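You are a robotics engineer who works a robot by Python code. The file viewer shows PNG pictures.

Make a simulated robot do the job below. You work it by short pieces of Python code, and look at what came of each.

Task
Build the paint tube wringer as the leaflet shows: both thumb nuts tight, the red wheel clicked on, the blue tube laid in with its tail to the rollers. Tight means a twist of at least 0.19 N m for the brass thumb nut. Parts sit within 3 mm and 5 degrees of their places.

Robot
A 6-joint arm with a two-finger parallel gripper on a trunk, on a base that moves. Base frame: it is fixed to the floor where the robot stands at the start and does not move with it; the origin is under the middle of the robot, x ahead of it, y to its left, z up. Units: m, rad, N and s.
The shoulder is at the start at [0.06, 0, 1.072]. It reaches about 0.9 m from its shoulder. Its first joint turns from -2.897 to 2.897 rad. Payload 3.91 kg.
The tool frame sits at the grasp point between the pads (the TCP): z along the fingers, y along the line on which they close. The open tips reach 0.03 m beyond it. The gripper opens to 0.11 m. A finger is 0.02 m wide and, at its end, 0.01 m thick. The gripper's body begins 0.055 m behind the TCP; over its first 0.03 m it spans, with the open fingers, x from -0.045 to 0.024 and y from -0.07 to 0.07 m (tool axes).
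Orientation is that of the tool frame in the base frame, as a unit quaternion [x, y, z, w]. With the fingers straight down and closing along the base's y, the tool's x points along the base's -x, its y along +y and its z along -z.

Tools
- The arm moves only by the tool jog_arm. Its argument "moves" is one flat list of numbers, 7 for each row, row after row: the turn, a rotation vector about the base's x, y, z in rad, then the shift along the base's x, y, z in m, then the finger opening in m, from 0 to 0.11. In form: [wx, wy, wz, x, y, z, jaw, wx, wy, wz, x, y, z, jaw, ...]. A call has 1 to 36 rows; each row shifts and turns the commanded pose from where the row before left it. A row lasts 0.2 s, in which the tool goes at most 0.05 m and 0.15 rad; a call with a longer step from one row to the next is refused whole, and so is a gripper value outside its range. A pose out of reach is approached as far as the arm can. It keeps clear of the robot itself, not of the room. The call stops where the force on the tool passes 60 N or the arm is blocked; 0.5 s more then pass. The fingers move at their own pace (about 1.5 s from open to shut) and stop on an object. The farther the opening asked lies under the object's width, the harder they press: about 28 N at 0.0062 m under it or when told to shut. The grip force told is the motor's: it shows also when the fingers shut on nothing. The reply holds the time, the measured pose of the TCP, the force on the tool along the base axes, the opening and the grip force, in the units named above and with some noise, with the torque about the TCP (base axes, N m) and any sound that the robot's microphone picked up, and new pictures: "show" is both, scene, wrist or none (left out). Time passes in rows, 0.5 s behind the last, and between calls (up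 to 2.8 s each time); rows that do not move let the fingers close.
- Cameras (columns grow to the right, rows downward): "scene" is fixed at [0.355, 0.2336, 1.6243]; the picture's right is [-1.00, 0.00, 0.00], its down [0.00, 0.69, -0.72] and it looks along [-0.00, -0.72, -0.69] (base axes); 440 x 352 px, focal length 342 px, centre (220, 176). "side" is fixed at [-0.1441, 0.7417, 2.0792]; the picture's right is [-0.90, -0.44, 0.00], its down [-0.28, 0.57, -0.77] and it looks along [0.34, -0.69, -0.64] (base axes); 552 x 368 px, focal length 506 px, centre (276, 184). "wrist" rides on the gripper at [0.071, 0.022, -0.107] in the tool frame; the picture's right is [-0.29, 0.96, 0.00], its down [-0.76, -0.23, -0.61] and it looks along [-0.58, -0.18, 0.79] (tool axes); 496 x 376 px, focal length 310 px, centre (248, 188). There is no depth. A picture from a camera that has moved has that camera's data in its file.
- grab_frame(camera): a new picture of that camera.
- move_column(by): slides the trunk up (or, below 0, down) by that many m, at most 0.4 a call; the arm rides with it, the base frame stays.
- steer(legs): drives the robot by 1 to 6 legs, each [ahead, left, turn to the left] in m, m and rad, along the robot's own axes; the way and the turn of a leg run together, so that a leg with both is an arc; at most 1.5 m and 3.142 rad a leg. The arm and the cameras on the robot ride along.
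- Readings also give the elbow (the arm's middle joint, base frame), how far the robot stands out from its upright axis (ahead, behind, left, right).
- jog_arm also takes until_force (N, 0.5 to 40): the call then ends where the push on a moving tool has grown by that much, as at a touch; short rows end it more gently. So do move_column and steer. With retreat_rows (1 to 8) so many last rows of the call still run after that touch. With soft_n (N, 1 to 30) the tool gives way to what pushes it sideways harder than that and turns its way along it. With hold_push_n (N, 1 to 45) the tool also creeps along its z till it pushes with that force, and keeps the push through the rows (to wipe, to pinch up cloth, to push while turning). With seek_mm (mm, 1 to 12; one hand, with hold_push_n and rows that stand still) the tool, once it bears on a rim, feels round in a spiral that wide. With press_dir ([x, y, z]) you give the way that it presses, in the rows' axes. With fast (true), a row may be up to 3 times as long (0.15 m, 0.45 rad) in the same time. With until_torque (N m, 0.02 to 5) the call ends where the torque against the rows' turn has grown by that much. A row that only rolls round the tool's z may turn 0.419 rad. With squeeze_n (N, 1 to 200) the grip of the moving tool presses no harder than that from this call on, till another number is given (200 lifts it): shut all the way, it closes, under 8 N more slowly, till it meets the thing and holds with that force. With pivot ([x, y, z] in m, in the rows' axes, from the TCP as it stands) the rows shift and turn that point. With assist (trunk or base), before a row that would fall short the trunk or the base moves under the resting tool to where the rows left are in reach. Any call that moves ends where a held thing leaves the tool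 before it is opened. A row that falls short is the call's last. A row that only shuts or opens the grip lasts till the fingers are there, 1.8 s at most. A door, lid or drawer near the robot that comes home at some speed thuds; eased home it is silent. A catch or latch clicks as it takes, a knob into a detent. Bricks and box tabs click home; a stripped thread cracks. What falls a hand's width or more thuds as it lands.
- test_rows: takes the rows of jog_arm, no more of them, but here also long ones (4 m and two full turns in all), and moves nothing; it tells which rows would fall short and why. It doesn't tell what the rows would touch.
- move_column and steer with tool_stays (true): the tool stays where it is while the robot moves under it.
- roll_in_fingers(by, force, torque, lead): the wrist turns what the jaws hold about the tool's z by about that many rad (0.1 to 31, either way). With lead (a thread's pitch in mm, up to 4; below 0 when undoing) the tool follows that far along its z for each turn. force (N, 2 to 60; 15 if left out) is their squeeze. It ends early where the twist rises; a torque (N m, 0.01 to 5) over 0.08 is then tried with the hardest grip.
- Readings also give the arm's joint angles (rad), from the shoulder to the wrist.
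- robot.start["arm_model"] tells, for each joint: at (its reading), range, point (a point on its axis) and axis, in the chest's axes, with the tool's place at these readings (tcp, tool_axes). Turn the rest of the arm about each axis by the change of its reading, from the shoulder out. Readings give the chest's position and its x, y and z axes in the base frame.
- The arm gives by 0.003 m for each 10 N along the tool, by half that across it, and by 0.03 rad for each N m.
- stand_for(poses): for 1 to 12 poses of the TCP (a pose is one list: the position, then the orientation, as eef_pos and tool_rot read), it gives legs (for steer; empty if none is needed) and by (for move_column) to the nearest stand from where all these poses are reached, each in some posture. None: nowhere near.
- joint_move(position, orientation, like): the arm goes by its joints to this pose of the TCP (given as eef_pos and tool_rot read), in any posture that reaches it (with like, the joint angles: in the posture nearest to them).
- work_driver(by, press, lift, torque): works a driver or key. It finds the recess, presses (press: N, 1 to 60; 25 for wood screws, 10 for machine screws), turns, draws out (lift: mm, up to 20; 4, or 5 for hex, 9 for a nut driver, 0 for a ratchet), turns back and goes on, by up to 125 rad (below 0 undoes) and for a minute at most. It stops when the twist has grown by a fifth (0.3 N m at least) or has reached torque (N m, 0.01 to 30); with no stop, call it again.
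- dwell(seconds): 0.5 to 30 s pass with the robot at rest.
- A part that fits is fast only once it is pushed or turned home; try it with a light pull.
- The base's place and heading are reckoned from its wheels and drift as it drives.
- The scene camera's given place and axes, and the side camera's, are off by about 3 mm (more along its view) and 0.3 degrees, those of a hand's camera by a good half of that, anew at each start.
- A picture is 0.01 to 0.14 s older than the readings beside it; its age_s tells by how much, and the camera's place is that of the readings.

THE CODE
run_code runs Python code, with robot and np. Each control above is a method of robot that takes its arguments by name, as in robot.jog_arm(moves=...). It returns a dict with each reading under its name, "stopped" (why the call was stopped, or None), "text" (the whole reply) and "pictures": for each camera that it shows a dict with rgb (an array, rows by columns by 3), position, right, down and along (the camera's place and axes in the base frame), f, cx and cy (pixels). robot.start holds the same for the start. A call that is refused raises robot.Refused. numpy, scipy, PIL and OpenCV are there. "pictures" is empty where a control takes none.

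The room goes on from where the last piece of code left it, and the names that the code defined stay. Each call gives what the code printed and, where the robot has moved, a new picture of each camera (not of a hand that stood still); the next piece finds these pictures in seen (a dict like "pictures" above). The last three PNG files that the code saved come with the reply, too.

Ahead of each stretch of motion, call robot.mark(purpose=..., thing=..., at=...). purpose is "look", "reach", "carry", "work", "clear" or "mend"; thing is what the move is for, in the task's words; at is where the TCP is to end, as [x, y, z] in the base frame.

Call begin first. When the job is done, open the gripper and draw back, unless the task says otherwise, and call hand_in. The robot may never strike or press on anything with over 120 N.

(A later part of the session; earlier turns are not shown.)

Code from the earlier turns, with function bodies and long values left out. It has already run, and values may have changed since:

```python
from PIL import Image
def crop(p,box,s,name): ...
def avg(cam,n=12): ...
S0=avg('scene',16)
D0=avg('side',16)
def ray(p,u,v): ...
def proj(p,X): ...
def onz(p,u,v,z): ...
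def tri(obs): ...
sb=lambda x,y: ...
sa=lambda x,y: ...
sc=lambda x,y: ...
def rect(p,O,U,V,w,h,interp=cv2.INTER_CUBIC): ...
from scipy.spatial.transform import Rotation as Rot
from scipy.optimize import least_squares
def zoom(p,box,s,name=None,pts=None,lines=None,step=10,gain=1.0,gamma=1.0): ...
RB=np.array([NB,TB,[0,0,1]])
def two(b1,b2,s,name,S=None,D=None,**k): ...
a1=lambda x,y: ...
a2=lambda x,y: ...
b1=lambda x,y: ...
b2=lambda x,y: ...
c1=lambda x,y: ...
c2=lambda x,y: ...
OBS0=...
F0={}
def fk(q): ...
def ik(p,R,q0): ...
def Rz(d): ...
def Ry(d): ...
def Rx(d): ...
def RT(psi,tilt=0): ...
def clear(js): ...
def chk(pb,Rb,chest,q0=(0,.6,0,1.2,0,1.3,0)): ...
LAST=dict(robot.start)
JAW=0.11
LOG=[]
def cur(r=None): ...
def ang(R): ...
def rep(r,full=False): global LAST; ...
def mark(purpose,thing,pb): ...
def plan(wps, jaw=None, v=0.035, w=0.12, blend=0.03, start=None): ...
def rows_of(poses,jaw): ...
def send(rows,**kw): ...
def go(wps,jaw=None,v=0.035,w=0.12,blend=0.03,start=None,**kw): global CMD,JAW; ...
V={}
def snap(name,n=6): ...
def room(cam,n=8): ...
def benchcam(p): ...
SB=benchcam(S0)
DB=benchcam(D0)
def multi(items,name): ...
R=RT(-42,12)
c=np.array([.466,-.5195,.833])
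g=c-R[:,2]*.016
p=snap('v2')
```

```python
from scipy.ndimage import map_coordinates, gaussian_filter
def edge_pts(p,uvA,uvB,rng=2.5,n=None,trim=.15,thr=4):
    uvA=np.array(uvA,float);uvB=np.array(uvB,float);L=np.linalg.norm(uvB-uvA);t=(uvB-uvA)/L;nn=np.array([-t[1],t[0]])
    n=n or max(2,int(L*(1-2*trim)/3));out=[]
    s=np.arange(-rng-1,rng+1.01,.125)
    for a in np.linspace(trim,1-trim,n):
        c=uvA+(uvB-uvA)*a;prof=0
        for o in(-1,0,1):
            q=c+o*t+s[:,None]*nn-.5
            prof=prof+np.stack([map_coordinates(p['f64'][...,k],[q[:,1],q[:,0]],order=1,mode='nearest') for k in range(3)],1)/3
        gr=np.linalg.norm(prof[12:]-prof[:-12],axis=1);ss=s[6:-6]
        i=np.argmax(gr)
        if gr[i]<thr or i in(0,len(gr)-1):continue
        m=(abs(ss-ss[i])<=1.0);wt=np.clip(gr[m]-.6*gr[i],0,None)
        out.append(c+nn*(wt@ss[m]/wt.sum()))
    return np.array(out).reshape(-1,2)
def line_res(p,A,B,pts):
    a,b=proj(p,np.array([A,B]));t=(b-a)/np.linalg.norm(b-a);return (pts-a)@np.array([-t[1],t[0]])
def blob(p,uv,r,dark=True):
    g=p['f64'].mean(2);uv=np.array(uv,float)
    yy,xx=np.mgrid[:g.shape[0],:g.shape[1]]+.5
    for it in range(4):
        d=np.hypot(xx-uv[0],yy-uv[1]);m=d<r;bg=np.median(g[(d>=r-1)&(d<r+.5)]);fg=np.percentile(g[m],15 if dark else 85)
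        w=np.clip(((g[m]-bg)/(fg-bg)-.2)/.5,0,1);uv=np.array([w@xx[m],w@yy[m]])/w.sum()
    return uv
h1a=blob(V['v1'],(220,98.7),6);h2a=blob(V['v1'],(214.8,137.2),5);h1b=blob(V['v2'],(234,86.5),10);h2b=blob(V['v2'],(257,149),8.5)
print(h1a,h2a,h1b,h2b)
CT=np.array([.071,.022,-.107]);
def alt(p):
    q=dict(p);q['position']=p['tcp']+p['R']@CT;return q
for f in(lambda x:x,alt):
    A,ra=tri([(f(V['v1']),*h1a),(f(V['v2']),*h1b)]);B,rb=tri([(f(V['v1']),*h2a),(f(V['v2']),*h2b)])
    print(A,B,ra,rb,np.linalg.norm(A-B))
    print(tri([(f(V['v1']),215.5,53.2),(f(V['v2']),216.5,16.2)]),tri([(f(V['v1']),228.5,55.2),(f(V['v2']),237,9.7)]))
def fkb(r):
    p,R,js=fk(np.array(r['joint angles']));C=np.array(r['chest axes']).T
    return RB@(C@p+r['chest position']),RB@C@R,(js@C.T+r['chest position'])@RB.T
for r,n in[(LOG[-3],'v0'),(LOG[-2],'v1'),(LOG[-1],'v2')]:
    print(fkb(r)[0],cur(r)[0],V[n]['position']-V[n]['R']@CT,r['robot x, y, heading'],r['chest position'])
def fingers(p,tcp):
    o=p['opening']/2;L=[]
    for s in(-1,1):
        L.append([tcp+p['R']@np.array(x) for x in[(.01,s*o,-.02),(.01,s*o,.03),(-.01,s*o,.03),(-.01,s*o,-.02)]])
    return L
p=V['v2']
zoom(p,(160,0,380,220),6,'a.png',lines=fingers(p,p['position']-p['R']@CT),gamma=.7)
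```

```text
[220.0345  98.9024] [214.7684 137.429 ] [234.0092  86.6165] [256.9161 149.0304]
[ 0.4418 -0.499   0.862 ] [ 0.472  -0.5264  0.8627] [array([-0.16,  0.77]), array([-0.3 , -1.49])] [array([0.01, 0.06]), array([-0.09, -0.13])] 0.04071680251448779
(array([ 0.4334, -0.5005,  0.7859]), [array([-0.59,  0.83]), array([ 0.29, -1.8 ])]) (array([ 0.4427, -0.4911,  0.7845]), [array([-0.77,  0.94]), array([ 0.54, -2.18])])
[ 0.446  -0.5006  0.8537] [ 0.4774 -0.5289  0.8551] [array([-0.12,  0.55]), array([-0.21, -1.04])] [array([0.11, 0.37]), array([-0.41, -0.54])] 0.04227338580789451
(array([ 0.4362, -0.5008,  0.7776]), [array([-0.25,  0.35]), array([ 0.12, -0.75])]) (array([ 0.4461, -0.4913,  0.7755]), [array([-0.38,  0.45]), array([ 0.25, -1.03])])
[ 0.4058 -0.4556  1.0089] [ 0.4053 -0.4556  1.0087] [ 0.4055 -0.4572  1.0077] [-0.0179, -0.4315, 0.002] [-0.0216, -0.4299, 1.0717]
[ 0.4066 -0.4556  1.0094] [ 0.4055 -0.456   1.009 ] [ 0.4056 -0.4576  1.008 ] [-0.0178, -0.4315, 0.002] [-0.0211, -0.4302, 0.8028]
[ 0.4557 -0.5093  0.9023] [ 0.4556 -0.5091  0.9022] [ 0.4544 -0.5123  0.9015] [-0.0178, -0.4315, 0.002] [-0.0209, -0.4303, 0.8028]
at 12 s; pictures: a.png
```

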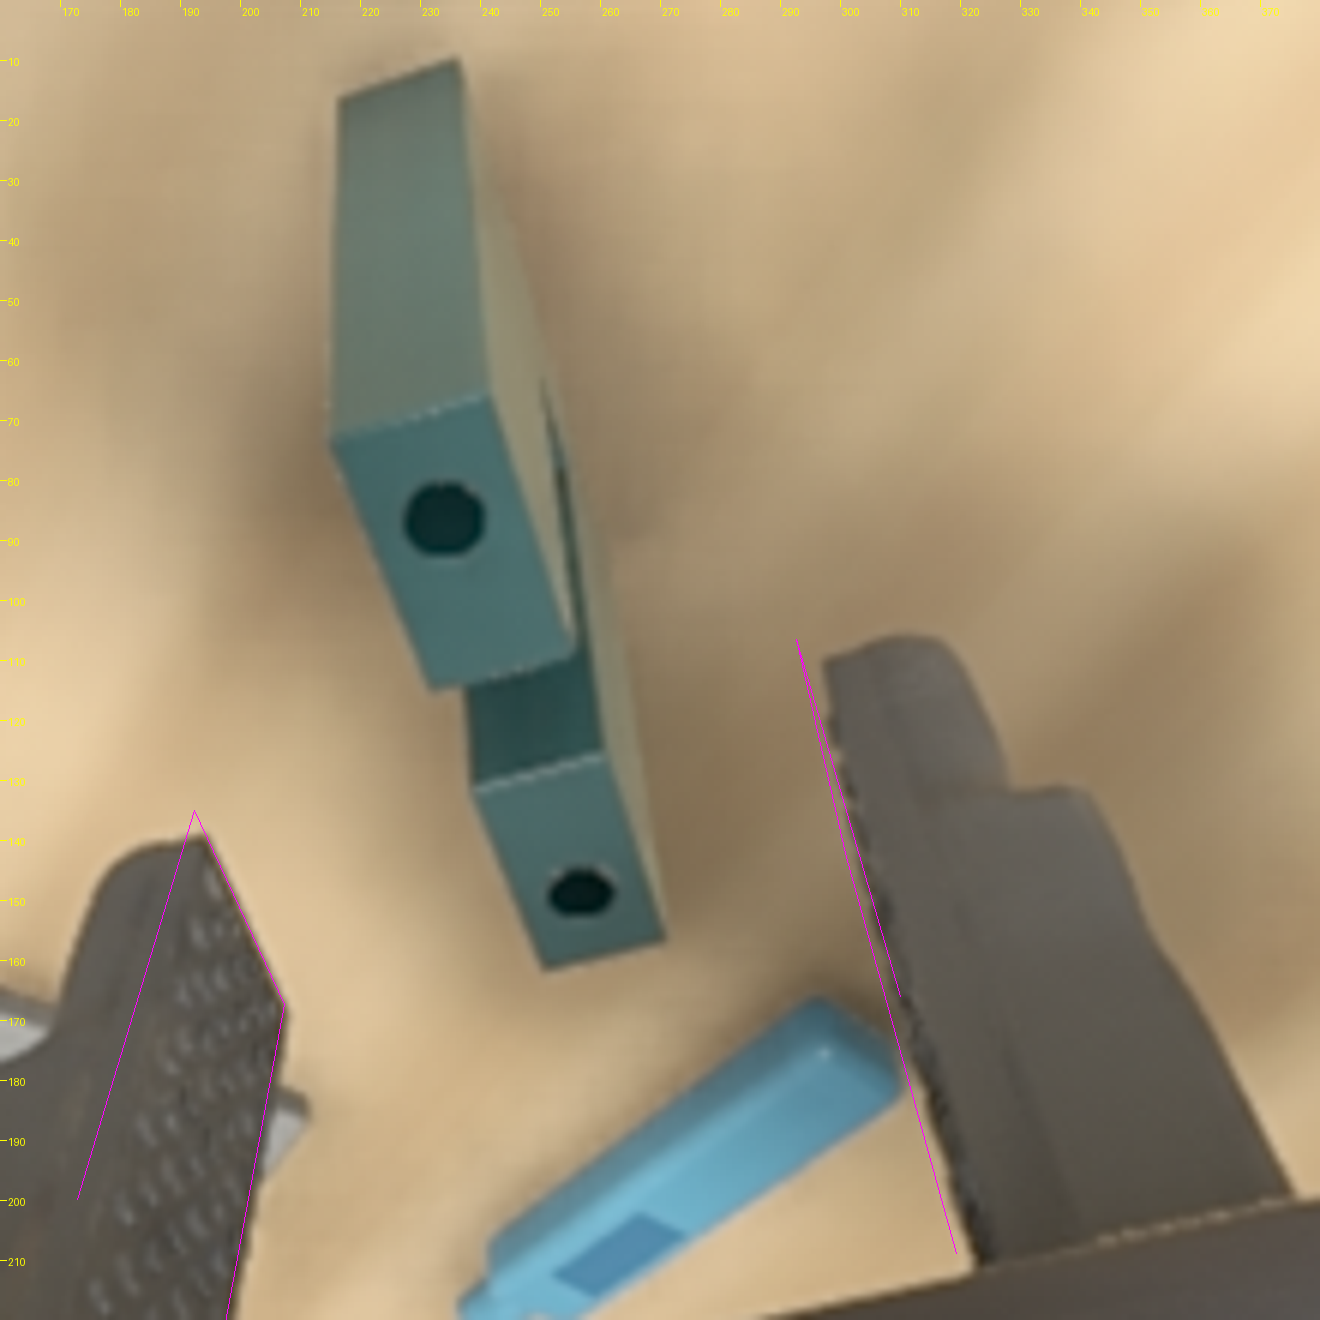

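```python
p=V['v1'];q=V['v2']
multi([(p,(115,140,175,200),8,dict(gamma=.7)),(q,(390,80,496,200),8,dict(gamma=.7))],'a.png')
# constant-offset hypothesis for the given camera position
A=[];b=[]
p0=benchcam(robot.start['pictures']['wrist']);p0['tcp'],p0['R']=cur(robot.start)
for p in [p0,V['v0'],V['v1'],V['v2']]:
    A.append(np.hstack([p['R'],np.eye(3)]));b.append(p['position']-p['tcp'])
x,res,*_=np.linalg.lstsq(np.vstack(A),np.hstack(b),rcond=None);print(x,np.vstack(A)@x-np.hstack(b))
RCs=[p['R'].T@np.array([p['right'],p['down'],p['along']]).T for p in [p0,V['v0'],V['v1'],V['v2']]]
print([Rot.from_matrix(r).as_rotvec() for r in RCs]); RC0=Rot.from_matrix(RCs).mean().as_matrix();print(RC0.T)
```

```text
[ 0.0666  0.0211 -0.1062 -0.0039  0.0005 -0.0009] [ 0.     -0.      0.0001 -0.0001  0.      0.      0.      0.      0.     -0.     -0.0001 -0.0001]
[array([-0.4483, -0.6061,  1.7895]), array([-0.4518, -0.6053,  1.7887]), array([-0.4524, -0.6054,  1.7886]), array([-0.4501, -0.6072,  1.7918])]
[[-0.2898  0.9571 -0.0007]
 [-0.7598 -0.2305 -0.608 ]
 [-0.582  -0.1757  0.794 ]]
at 12 s; pictures: a.png
```

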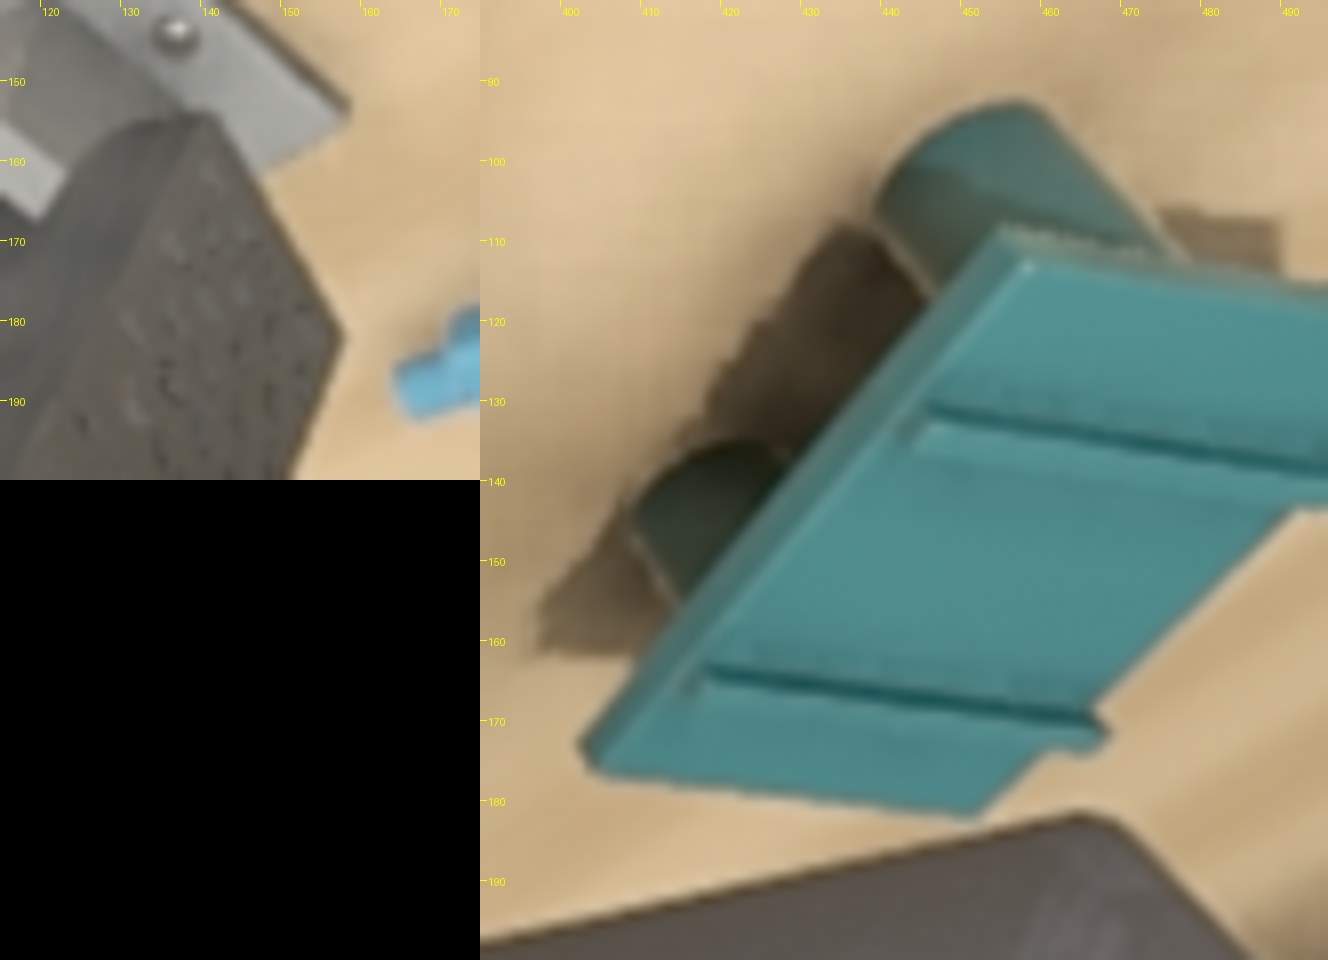

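```python
CAL=dict(c=CT.copy(),r=np.zeros(3),f=309.5)
for p in V.values():
    p['Rc_given']=np.array([p['right'],p['down'],p['along']]).T
def setcam(p,c,r,f,dp=np.zeros(3),dr=np.zeros(3)):
    Rc=Rot.from_rotvec(dr).as_matrix()@Rot.from_matrix(p['Rc_given']).as_matrix();Rt=Rc@RC0.T
    Rc=Rc@Rot.from_rotvec(r).as_matrix()
    return dict(position=p['tcp']+dp+Rt@c,right=Rc[:,0],down=Rc[:,1],along=Rc[:,2],f=f,cx=p['cx'],cy=p['cy'],R=Rt)
def toolcam(c=None,r=None,f=None):
    c=CAL['c'] if c is None else c;r=CAL['r'] if r is None else r
    Rc=RC0@Rot.from_rotvec(r).as_matrix()
    return dict(position=c,right=Rc[:,0],down=Rc[:,1],along=Rc[:,2],f=f or CAL['f'],cx=248.,cy=188.)
def snap(name,n=6):
    q=benchcam(avg('wrist',n))
    q['tcp'],q['Rread']=cur();q['opening']=LAST['opening'];q['pos_given']=q['position']
    q['Rc_given']=np.array([q['right'],q['down'],q['along']]).T
    q.update(setcam(q,CAL['c'],CAL['r'],CAL['f']));V[name]=q
    print(name,'ang from cam',ang(q['R']),'offs',np.round((q['pos_given']-q['tcp']-q['R']@[.0666,.0211,-.1062])*1000,1))
    return q
def solve(P,res):
    # P: name->(init,sigma or None)
    keys=list(P);sz=[np.size(P[k][0]) for k in keys];off=np.r_[0,np.cumsum(sz)]
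    x0=np.concatenate([np.ravel(P[k][0]) for k in keys]).astype(float)
    un=lambda x:{k:(x[off[i]:off[i+1]] if np.ndim(P[k][0]) else x[off[i]]) for i,k in enumerate(keys)}
    def F(x):
        d=un(x);out=[np.ravel(a) for a in res(d)]
        for k in keys:
            if P[k][1] is not None: out.append(np.ravel((d[k]-np.array(P[k][0]))/np.array(P[k][1])))
        return np.concatenate(out)
    s=least_squares(F,x0,x_scale='jac',loss='soft_l1',f_scale=2.)
    cov=np.linalg.pinv(s.jac.T@s.jac,rcond=1e-15)
    print('rms',np.sqrt(np.mean(s.fun**2)).round(2),'n',len(s.fun))
    return un(s.x),un(np.sqrt(np.diag(cov)))
def roomcam(p,d,od):
    Ro=Rz(np.degrees(od[2]));Rr=Ro@Rot.from_rotvec(d[3:]).as_matrix();cen=np.array([.5,-.35,0])
    q=dict(p);q['position']=Ro@(p['position']+d[:3]-cen)+cen+[od[0],od[1],0]
    for k in('right','down','along'):q[k]=Rr@p[k]
    return q
OBS={n:[('S',o[0][1],o[0][2],.35),('D',o[1][1],o[1][2],.35)] for n,o in OBS0.items()}
OBS['chB h1']=[('S',*a1(599,94)[1:],.3),('v1',*h1a,.2),('v2',*h1b,.2)]
OBS['chB h2']=[('S',*a1(665,158)[1:],.3),('v1',*h2a,.2),('v2',*h2b,.2)]
OBS['chB b']+=[('v1',228.7,55.0,.4),('v2',236.8,9.5,.4)]
OBS['chB b2']=[('v1',215.5,53.0,.4),('v2',216.3,16.2,.4)]
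OBS['chB t1']=[('v1',207.2,143.6,.4),('v2',250.7,162,.4)]
OBS['chB t2']=[('v1',220.5,145.2,.4),('v2',271.2,156.6,.4)]
OBS['chB t3']=[('v1',212.6,88,.5),('v2',215,73.3,.4)]
OBS['chB t4']=[('v1',229.2,90.3,.5),('v2',241.2,65.5,.4)]
OBS['tray1']+=[('v1',309,204.2,.5),('v2',452,182.7,.5)]
OBS['tray2']+=[('v1',285,190.5,.5),('v2',404,177,.5)]
OBS['tray4']=[('v1',321.5,161.3,.6),('v2',458,112.7,.6),('S',*a1(222,230)[1:],.5)]
OBS['tray3']+=[('v1',345.8,178,.5)]
OBS['FRbot']+=[('v1',347.6,42.7,.5)];OBS['BRbot']+=[('v1',360.5,78.5,.5)];OBS['BLbot']+=[('v1',462.8,25,.5)];OBS['stR']+=[('v1',376.5,164,1)]
FING=[(.1098,-1,1,141,153.5),(.1098,-1,-1,158.3,182.2),(.1098,1,1,361.3,92),(.1098,1,-1,364.6,130),(.0504,-1,1,194.4,138.8),(.0504,-1,-1,208.3,169),(.0504,1,1,297,110)]
def BA(show=True):
    vs=sorted({o[0] for os in OBS.values() for o in os}-{'S','D'})
    P=dict(c=(CT,.003),r=(np.zeros(3),.004),f=(309.5,1.),S=(np.zeros(6),[.004]*3+[.005]*3),D=(np.zeros(6),[.004]*3+[.005]*3),od=(np.zeros(3),[.02,.02,.01]),fw=(.009,.001),fd=(0.,.001),fz=(.03,.001))
    for v in vs: P[v]=(np.zeros(6),[.0002]*3+[.0005]*3)
    cams={'S':SB,'D':DB,**{v:setcam(V[v],CT,np.zeros(3),309.5) for v in vs}}
    for n,os in OBS.items(): P['X'+n]=(tri([(cams[o[0]],o[1],o[2]) for o in os])[0],.1)
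    def mk(d): return {'S':roomcam(SB,d['S'],d['od']),'D':roomcam(DB,d['D'],d['od']),**{v:setcam(V[v],d['c'],d['r'],d['f'],d[v][:3],d[v][3:]) for v in vs}}
    def res(d):
        cams=mk(d);out=[]
        for n,os in OBS.items():
            for o in os: out.append((proj(cams[o[0]],d['X'+n])-o[1:3])/o[3])
        tc=toolcam(d['c'],d['r'],d['f'])
        for o,sy,sx,u,v in FING: out.append((proj(tc,[sx*d['fw'],sy*(o/2+d['fd']),d['fz']])-[u,v])/.5)
        return out
    d,sd=solve(P,res);cams=mk(d)
    for k in d:
        if k[0]!='X': print(k,np.round(d[k],4),np.round(sd[k],4))
        elif show and any(o[0] not in 'SD' for o in OBS[k[1:]]): print(k,d[k],sd[k],[(o[0],np.round(proj(cams[o[0]],d[k])-o[1:3],1).tolist()) for o in OBS[k[1:]]])
    global SC,DC,PTS
    SC,DC=cams['S'],cams['D'];PTS={k[1:]:v for k,v in d.items() if k[0]=='X'}
    CAL.update(c=d['c'],r=d['r'],f=d['f'])
    for p in V.values(): p.update(setcam(p,CAL['c'],CAL['r'],CAL['f']))
    return d
d=BA()
```

```text
rms 2.56 n 366
c [ 0.0733  0.0209 -0.1066] [0.0006 0.0004 0.0012]
r [-0.0038  0.0022 -0.0012] [0.0023 0.0027 0.002 ]
f 309.561 0.9378
S [ 0.0007 -0.0005 -0.0029 -0.0023 -0.0002  0.0019] [0.0037 0.0034 0.0032 0.0037 0.004  0.0037]
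D [-0.0008  0.001   0.0013  0.0023 -0.0027 -0.001 ] [0.0038 0.0035 0.0038 0.0033 0.0032 0.0033]
od [-0.0043  0.0123  0.0018] [0.0055 0.0068 0.0064]
fw 0.0097 0.0001
fd 0.0005 0.0003
fz 0.0301 0.0009
v1 [ 0.0001  0.0001  0.      0.0001 -0.0003 -0.0001] [0.0002 0.0002 0.0002 0.0005 0.0005 0.0005]
v2 [-0.0001 -0.0001 -0.      0.      0.0002  0.0001] [0.0002 0.0002 0.0002 0.0005 0.0005 0.0005]
XBRbot [ 0.5357 -0.3813  0.7935] [0.0015 0.0009 0.0024] [('S', [-0.1, -0.1]), ('D', [-0.2, -0.1]), ('v1', [-0.1, -0.2])]
XFRbot [ 0.4912 -0.3812  0.7935] [0.0013 0.0008 0.0024] [('S', [-0.0, -0.0]), ('D', [0.1, 0.1]), ('v1', [0.0, 0.1])]
XBLbot [ 0.5358 -0.2804  0.7934] [0.0015 0.0011 0.0023] [('S', [-0.0, 0.0]), ('D', [0.1, 0.1]), ('v1', [0.0, 0.1])]
XchB b [ 0.4428 -0.4899  0.7815] [0.0007 0.0009 0.0026] [('S', [-0.4, 0.1]), ('D', [0.0, 0.1]), ('v1', [0.1, 0.4]), ('v2', [-0.2, -0.2])]
Xtray1 [ 0.6734 -0.5051  0.8174] [0.0024 0.0012 0.0022] [('S', [0.1, -0.1]), ('D', [-0.0, -0.2]), ('v1', [-0.1, 0.2]), ('v2', [0.0, -0.2])]
Xtray2 [ 0.6284 -0.5219  0.816 ] [0.0024 0.0013 0.0024] [('S', [-0.1, -0.1]), ('D', [0.3, -0.1]), ('v1', [-0.2, 0.5]), ('v2', [0.1, -0.4])]
Xtray3 [ 0.6519 -0.4422  0.8162] [0.0022 0.0011 0.0025] [('S', [0.4, 0.3]), ('D', [-0.4, -0.2]), ('v1', [-0.1, 0.1])]
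XstR [ 0.6627 -0.3999  0.8052] [0.0022 0.0015 0.0026] [('S', [0.0, -0.0]), ('D', [-0.0, 0.2]), ('v1', [0.0, 0.5])]
XchB h1 [ 0.445  -0.5014  0.8519] [0.0007 0.0008 0.0018] [('S', [7.7, 7.1]), ('v1', [0.1, -0.1]), ('v2', [0.0, 0.1])]
XchB h2 [ 0.4776 -0.5309  0.8517] [0.0009 0.0011 0.0018] [('S', [-7.1, -7.3]), ('v1', [0.0, -0.1]), ('v2', [-0.0, -0.0])]
XchB b2 [ 0.4342 -0.5006  0.7789] [0.0007 0.001  0.003 ] [('v1', [0.0, -0.0]), ('v2', [-0.0, 0.0])]
XchB t1 [ 0.4805 -0.5424  0.851 ] [0.0013 0.0016 0.0023] [('v1', [0.1, 0.2]), ('v2', [-0.1, -0.1])]
XchB t2 [ 0.489  -0.5319  0.8517] [0.0016 0.0017 0.0026] [('v1', [-0.0, -0.1]), ('v2', [0.0, 0.0])]
XchB t3 [ 0.4348 -0.5023  0.8466] [0.0008 0.0012 0.0025] [('v1', [0.1, -0.3]), ('v2', [0.0, 0.1])]
XchB t4 [ 0.4421 -0.4896  0.8527] [0.001  0.0012 0.0029] [('v1', [-0.1, 0.2]), ('v2', [-0.0, -0.1])]
Xtray4 [ 0.6067 -0.4588  0.8148] [0.0024 0.0009 0.0025] [('v1', [0.0, 0.5]), ('v2', [-0.1, -0.2]), ('S', [0.2, 0.2])]
at 12 s; pictures: none, as the robot has not moved
```

```python
OBS['chB h1'][0],OBS['chB h2'][0]=OBS['chB h2'][0],OBS['chB h1'][0]
d=BA(False)
A,B=PTS['chB h1'],PTS['chB h2'];print(A,B,np.linalg.norm(A-B),np.degrees(np.arctan2(*(B-A)[1::-1])))
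psi=np.degrees(np.arctan2(*(B-A)[1::-1]))
R=RT(psi,12);c=(A+B)/2-[0,0,.014];g=c-R[:,2]*.016
mark('reach','teal side cheek',g)
def here(): return (cur()[0],V[list(V)[-1]]['R'])
r=go([(g,R)],jaw=0.03,v=0.02,start=here())
p=snap('v3');print(g)
def grip(j,**kw):
    global JAW
    JAW=j;return send([[0]*6+[j]],**kw)
print(onz(p,*blob(p,proj(p,A),14),A[2]),onz(p,*blob(p,proj(p,B),11),A[2]))
zoom(p,(160,20,380,240),5,'a.png',pts=[A,B],gamma=.7)
```

```text
rms 0.33 n 366
c [ 0.0734  0.021  -0.1067] [0.0006 0.0004 0.0012]
r [-0.004   0.0017 -0.0013] [0.0022 0.0027 0.0019]
f 309.4871 0.9352
S [ 0.0006 -0.0002 -0.0029 -0.0015  0.0004  0.0014] [0.0037 0.0034 0.0032 0.0036 0.0038 0.0037]
D [-0.0007  0.0006  0.0008  0.0029 -0.0026 -0.0011] [0.0037 0.0034 0.0037 0.0033 0.0032 0.0033]
od [-0.0033  0.0103  0.0006] [0.0054 0.0066 0.0056]
fw 0.0097 0.0001
fd 0.0006 0.0003
fz 0.0301 0.0009
v1 [ 0.0001  0.0001  0.      0.0001 -0.0002 -0.0001] [0.0002 0.0002 0.0002 0.0005 0.0005 0.0005]
v2 [-0.0001 -0.0001 -0.     -0.      0.0002  0.0001] [0.0002 0.0002 0.0002 0.0005 0.0005 0.0005]
[ 0.4452 -0.5017  0.8511] [ 0.4782 -0.5315  0.8509] 0.04440009126774262 -42.07034829194223
t 13.4 p [ 0.4596 -0.5144  0.8524] ang [-41.87  11.97   0.01] F [-1.  -0.1  0. ] T [ 0.02 -0.    0.  ] open 0.0307 grip 0.1 stop None {"joints allow a turn about the tool's z of": [2.443, -3.491]}
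v3 ang from cam [-41.89  12.07  -0.08] offs [-1.8  2.3 -0.8]
[ 0.4592 -0.5143  0.8527]
[ 0.4445 -0.5016  0.8511] [ 0.4771 -0.5311  0.8511]
at 13 s; pictures: scene, wrist, side, a.png
```

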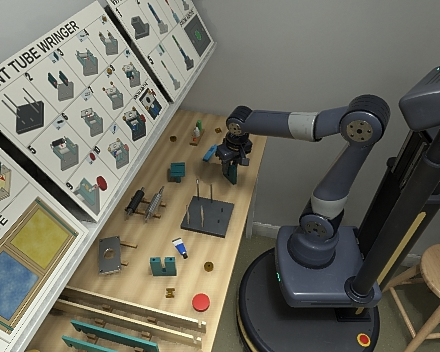

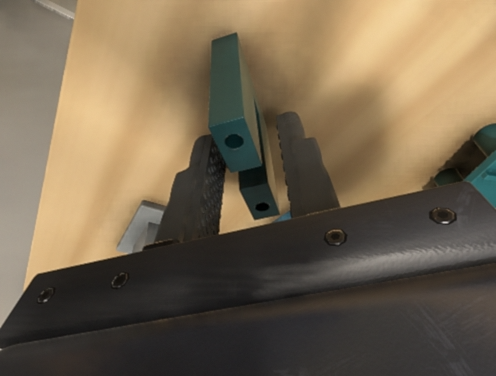

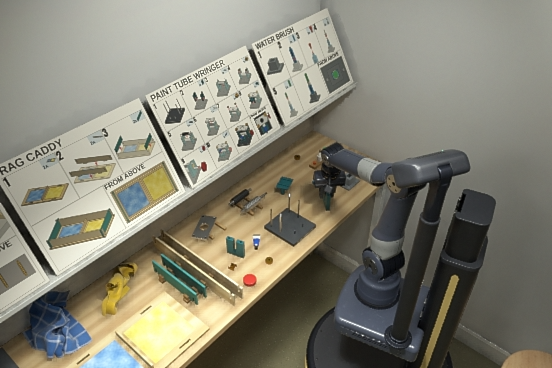

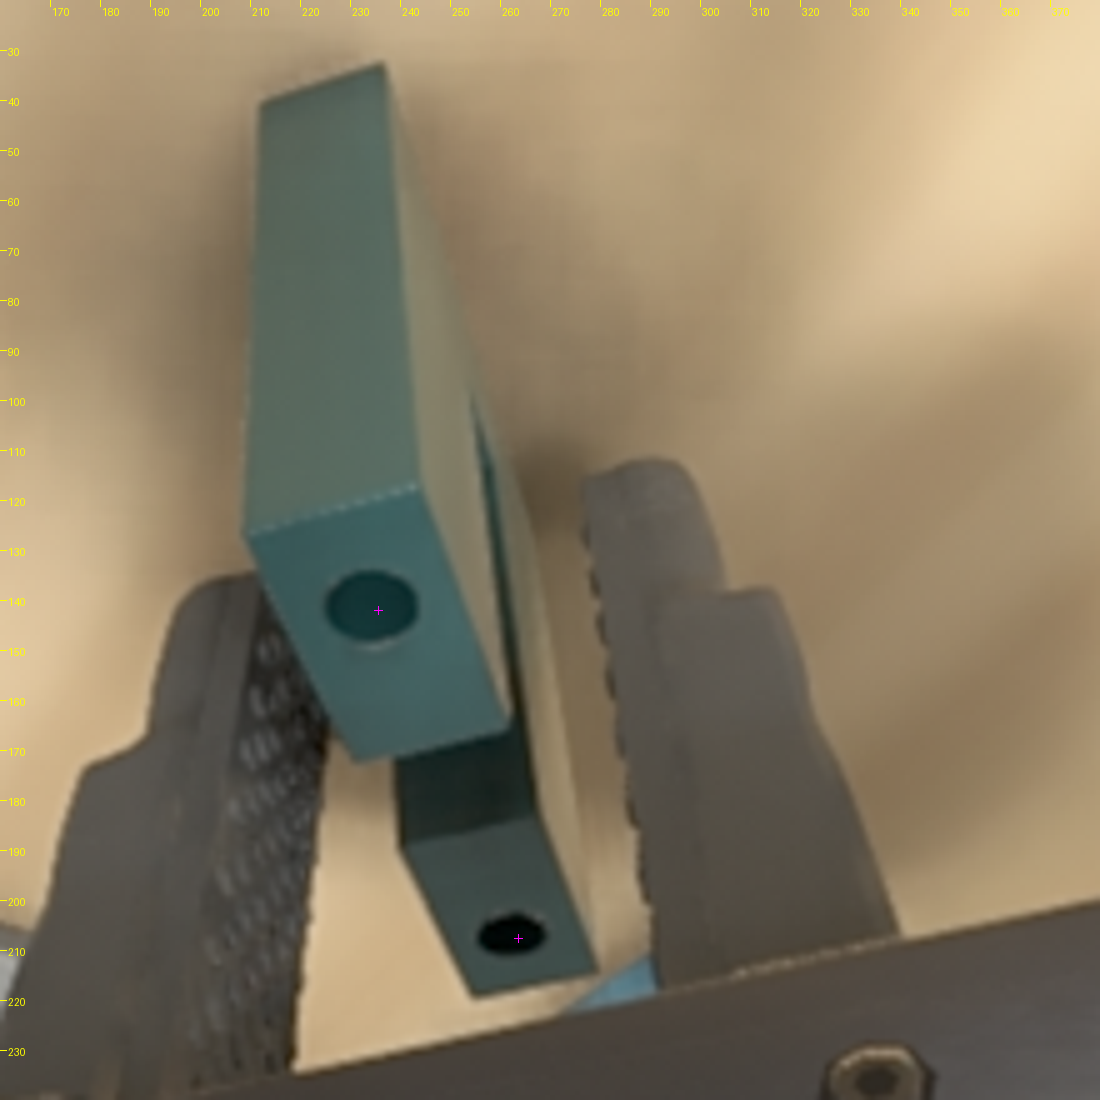

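```python
r=grip(0.0)
snap('v4')
p0=cur()[0];R=RT(0,12)
mark('carry','teal side cheek',[.511,-.382,.864])
r=go([(p0+[0,0,.03],V['v4']['R']),(p0+[.012,.03,.115],RT(-20,12)),([.505,-.405,.972],R)],v=0.03,start=here())
p=snap('v5')
zoom(p,(160,0,496,240),4,'a.png',gamma=.7)
```

```text
t 14.1 p [ 0.4597 -0.5143  0.8522] ang [-41.87  11.97   0.01] F [ 0.9 -1.1 -0.7] T [ 0.07  0.01 -0.02] open 0.0137 grip 27.9 stop None {'mean force': [0.17, -0.29, 0.14], "joints allow a turn about the tool's z of": [2.443, -3.491]}
v4 ang from cam [-41.89  12.05  -0.09] offs [-1.7  2.4 -0.7]
t 16.4 p [ 0.5042 -0.4061  0.9712] ang [-0.15 11.9   0.12] F [-0.6 -0.1 -1.3] T [-0.05  0.02  0.  ] open 0.0137 grip 28.1 stop None {"joints allow a turn about the tool's z of": [2.967, -2.967]}
v5 ang from cam [-0.25 11.81  0.29] offs [-3.8 -0.3 -0.3]
at 16 s; pictures: scene, wrist, side, a.png
```

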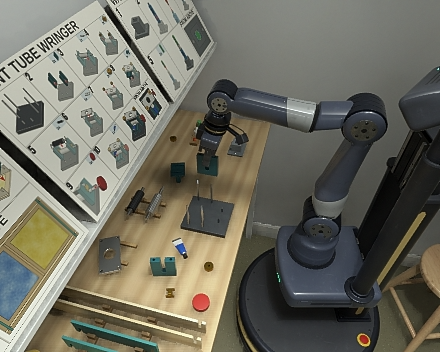

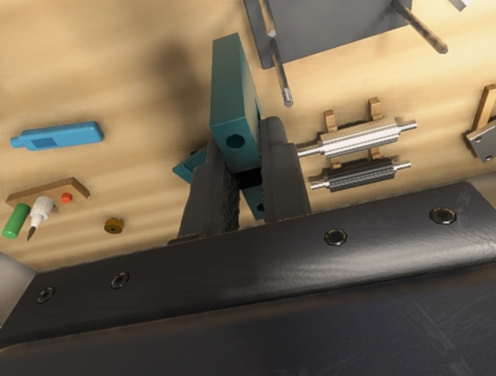

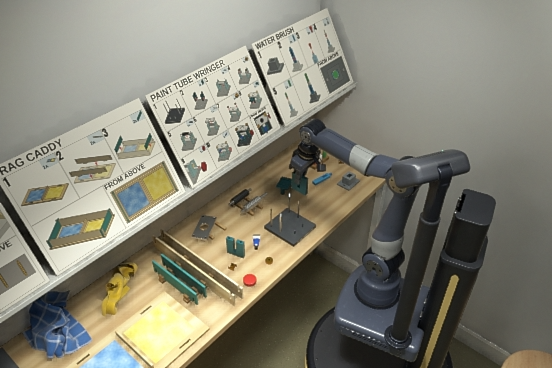

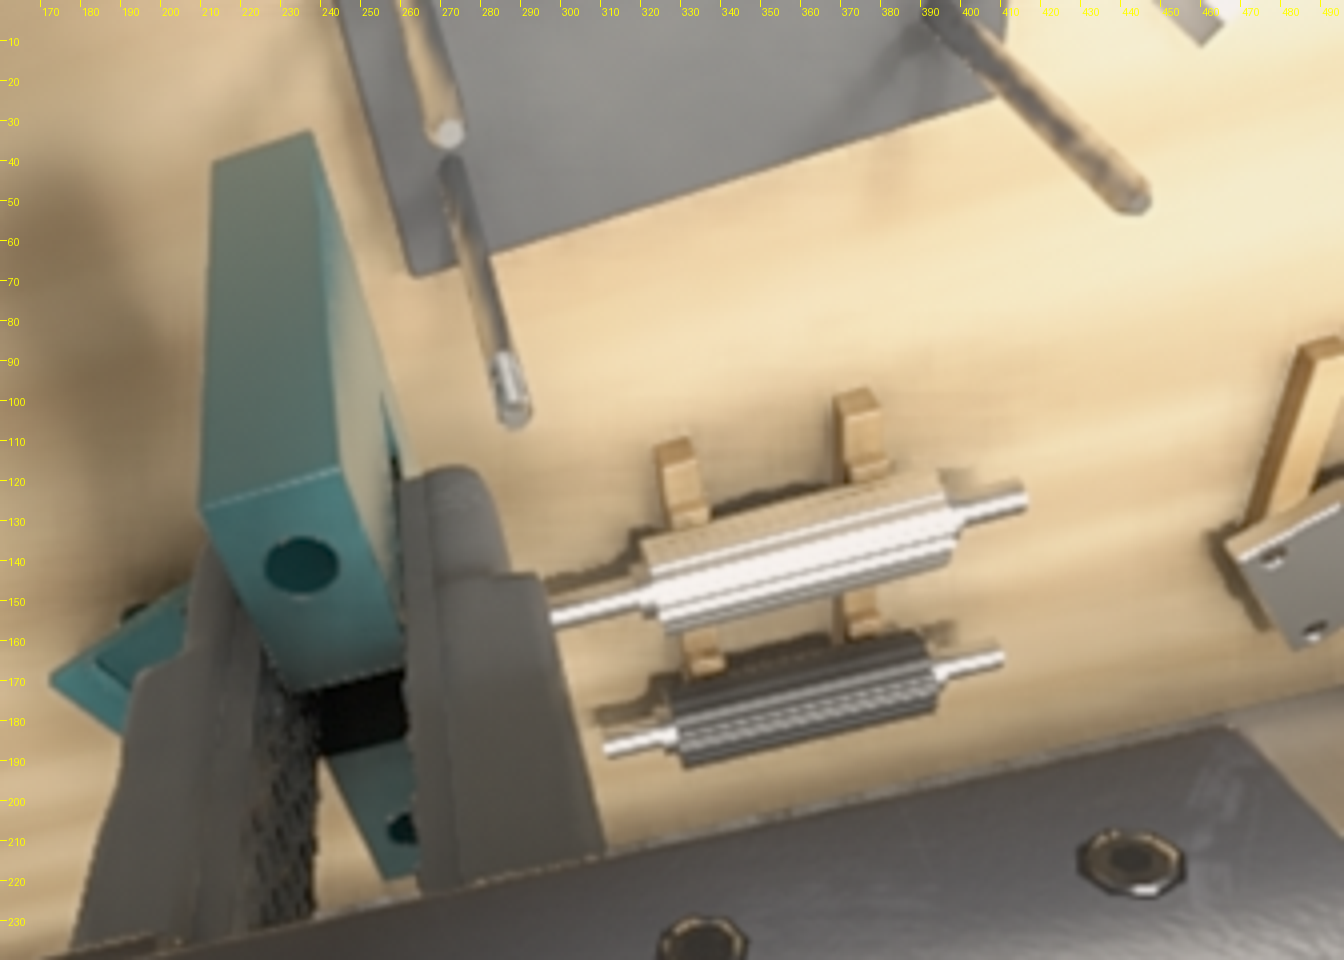

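```python
p=V['v5']
multi([(p,(240,0,310,115),10,dict()),(p,(380,0,460,70),10,dict())],'a.png')
zoom(p,(290,85,496,200),7,'b.png')
multi([(p,(0,110,140,250),6,dict()),(V['v1'],(150,190,230,250),8,dict())],'c.png')
```

```text
at 16 s; pictures: a.png, b.png, c.png
```

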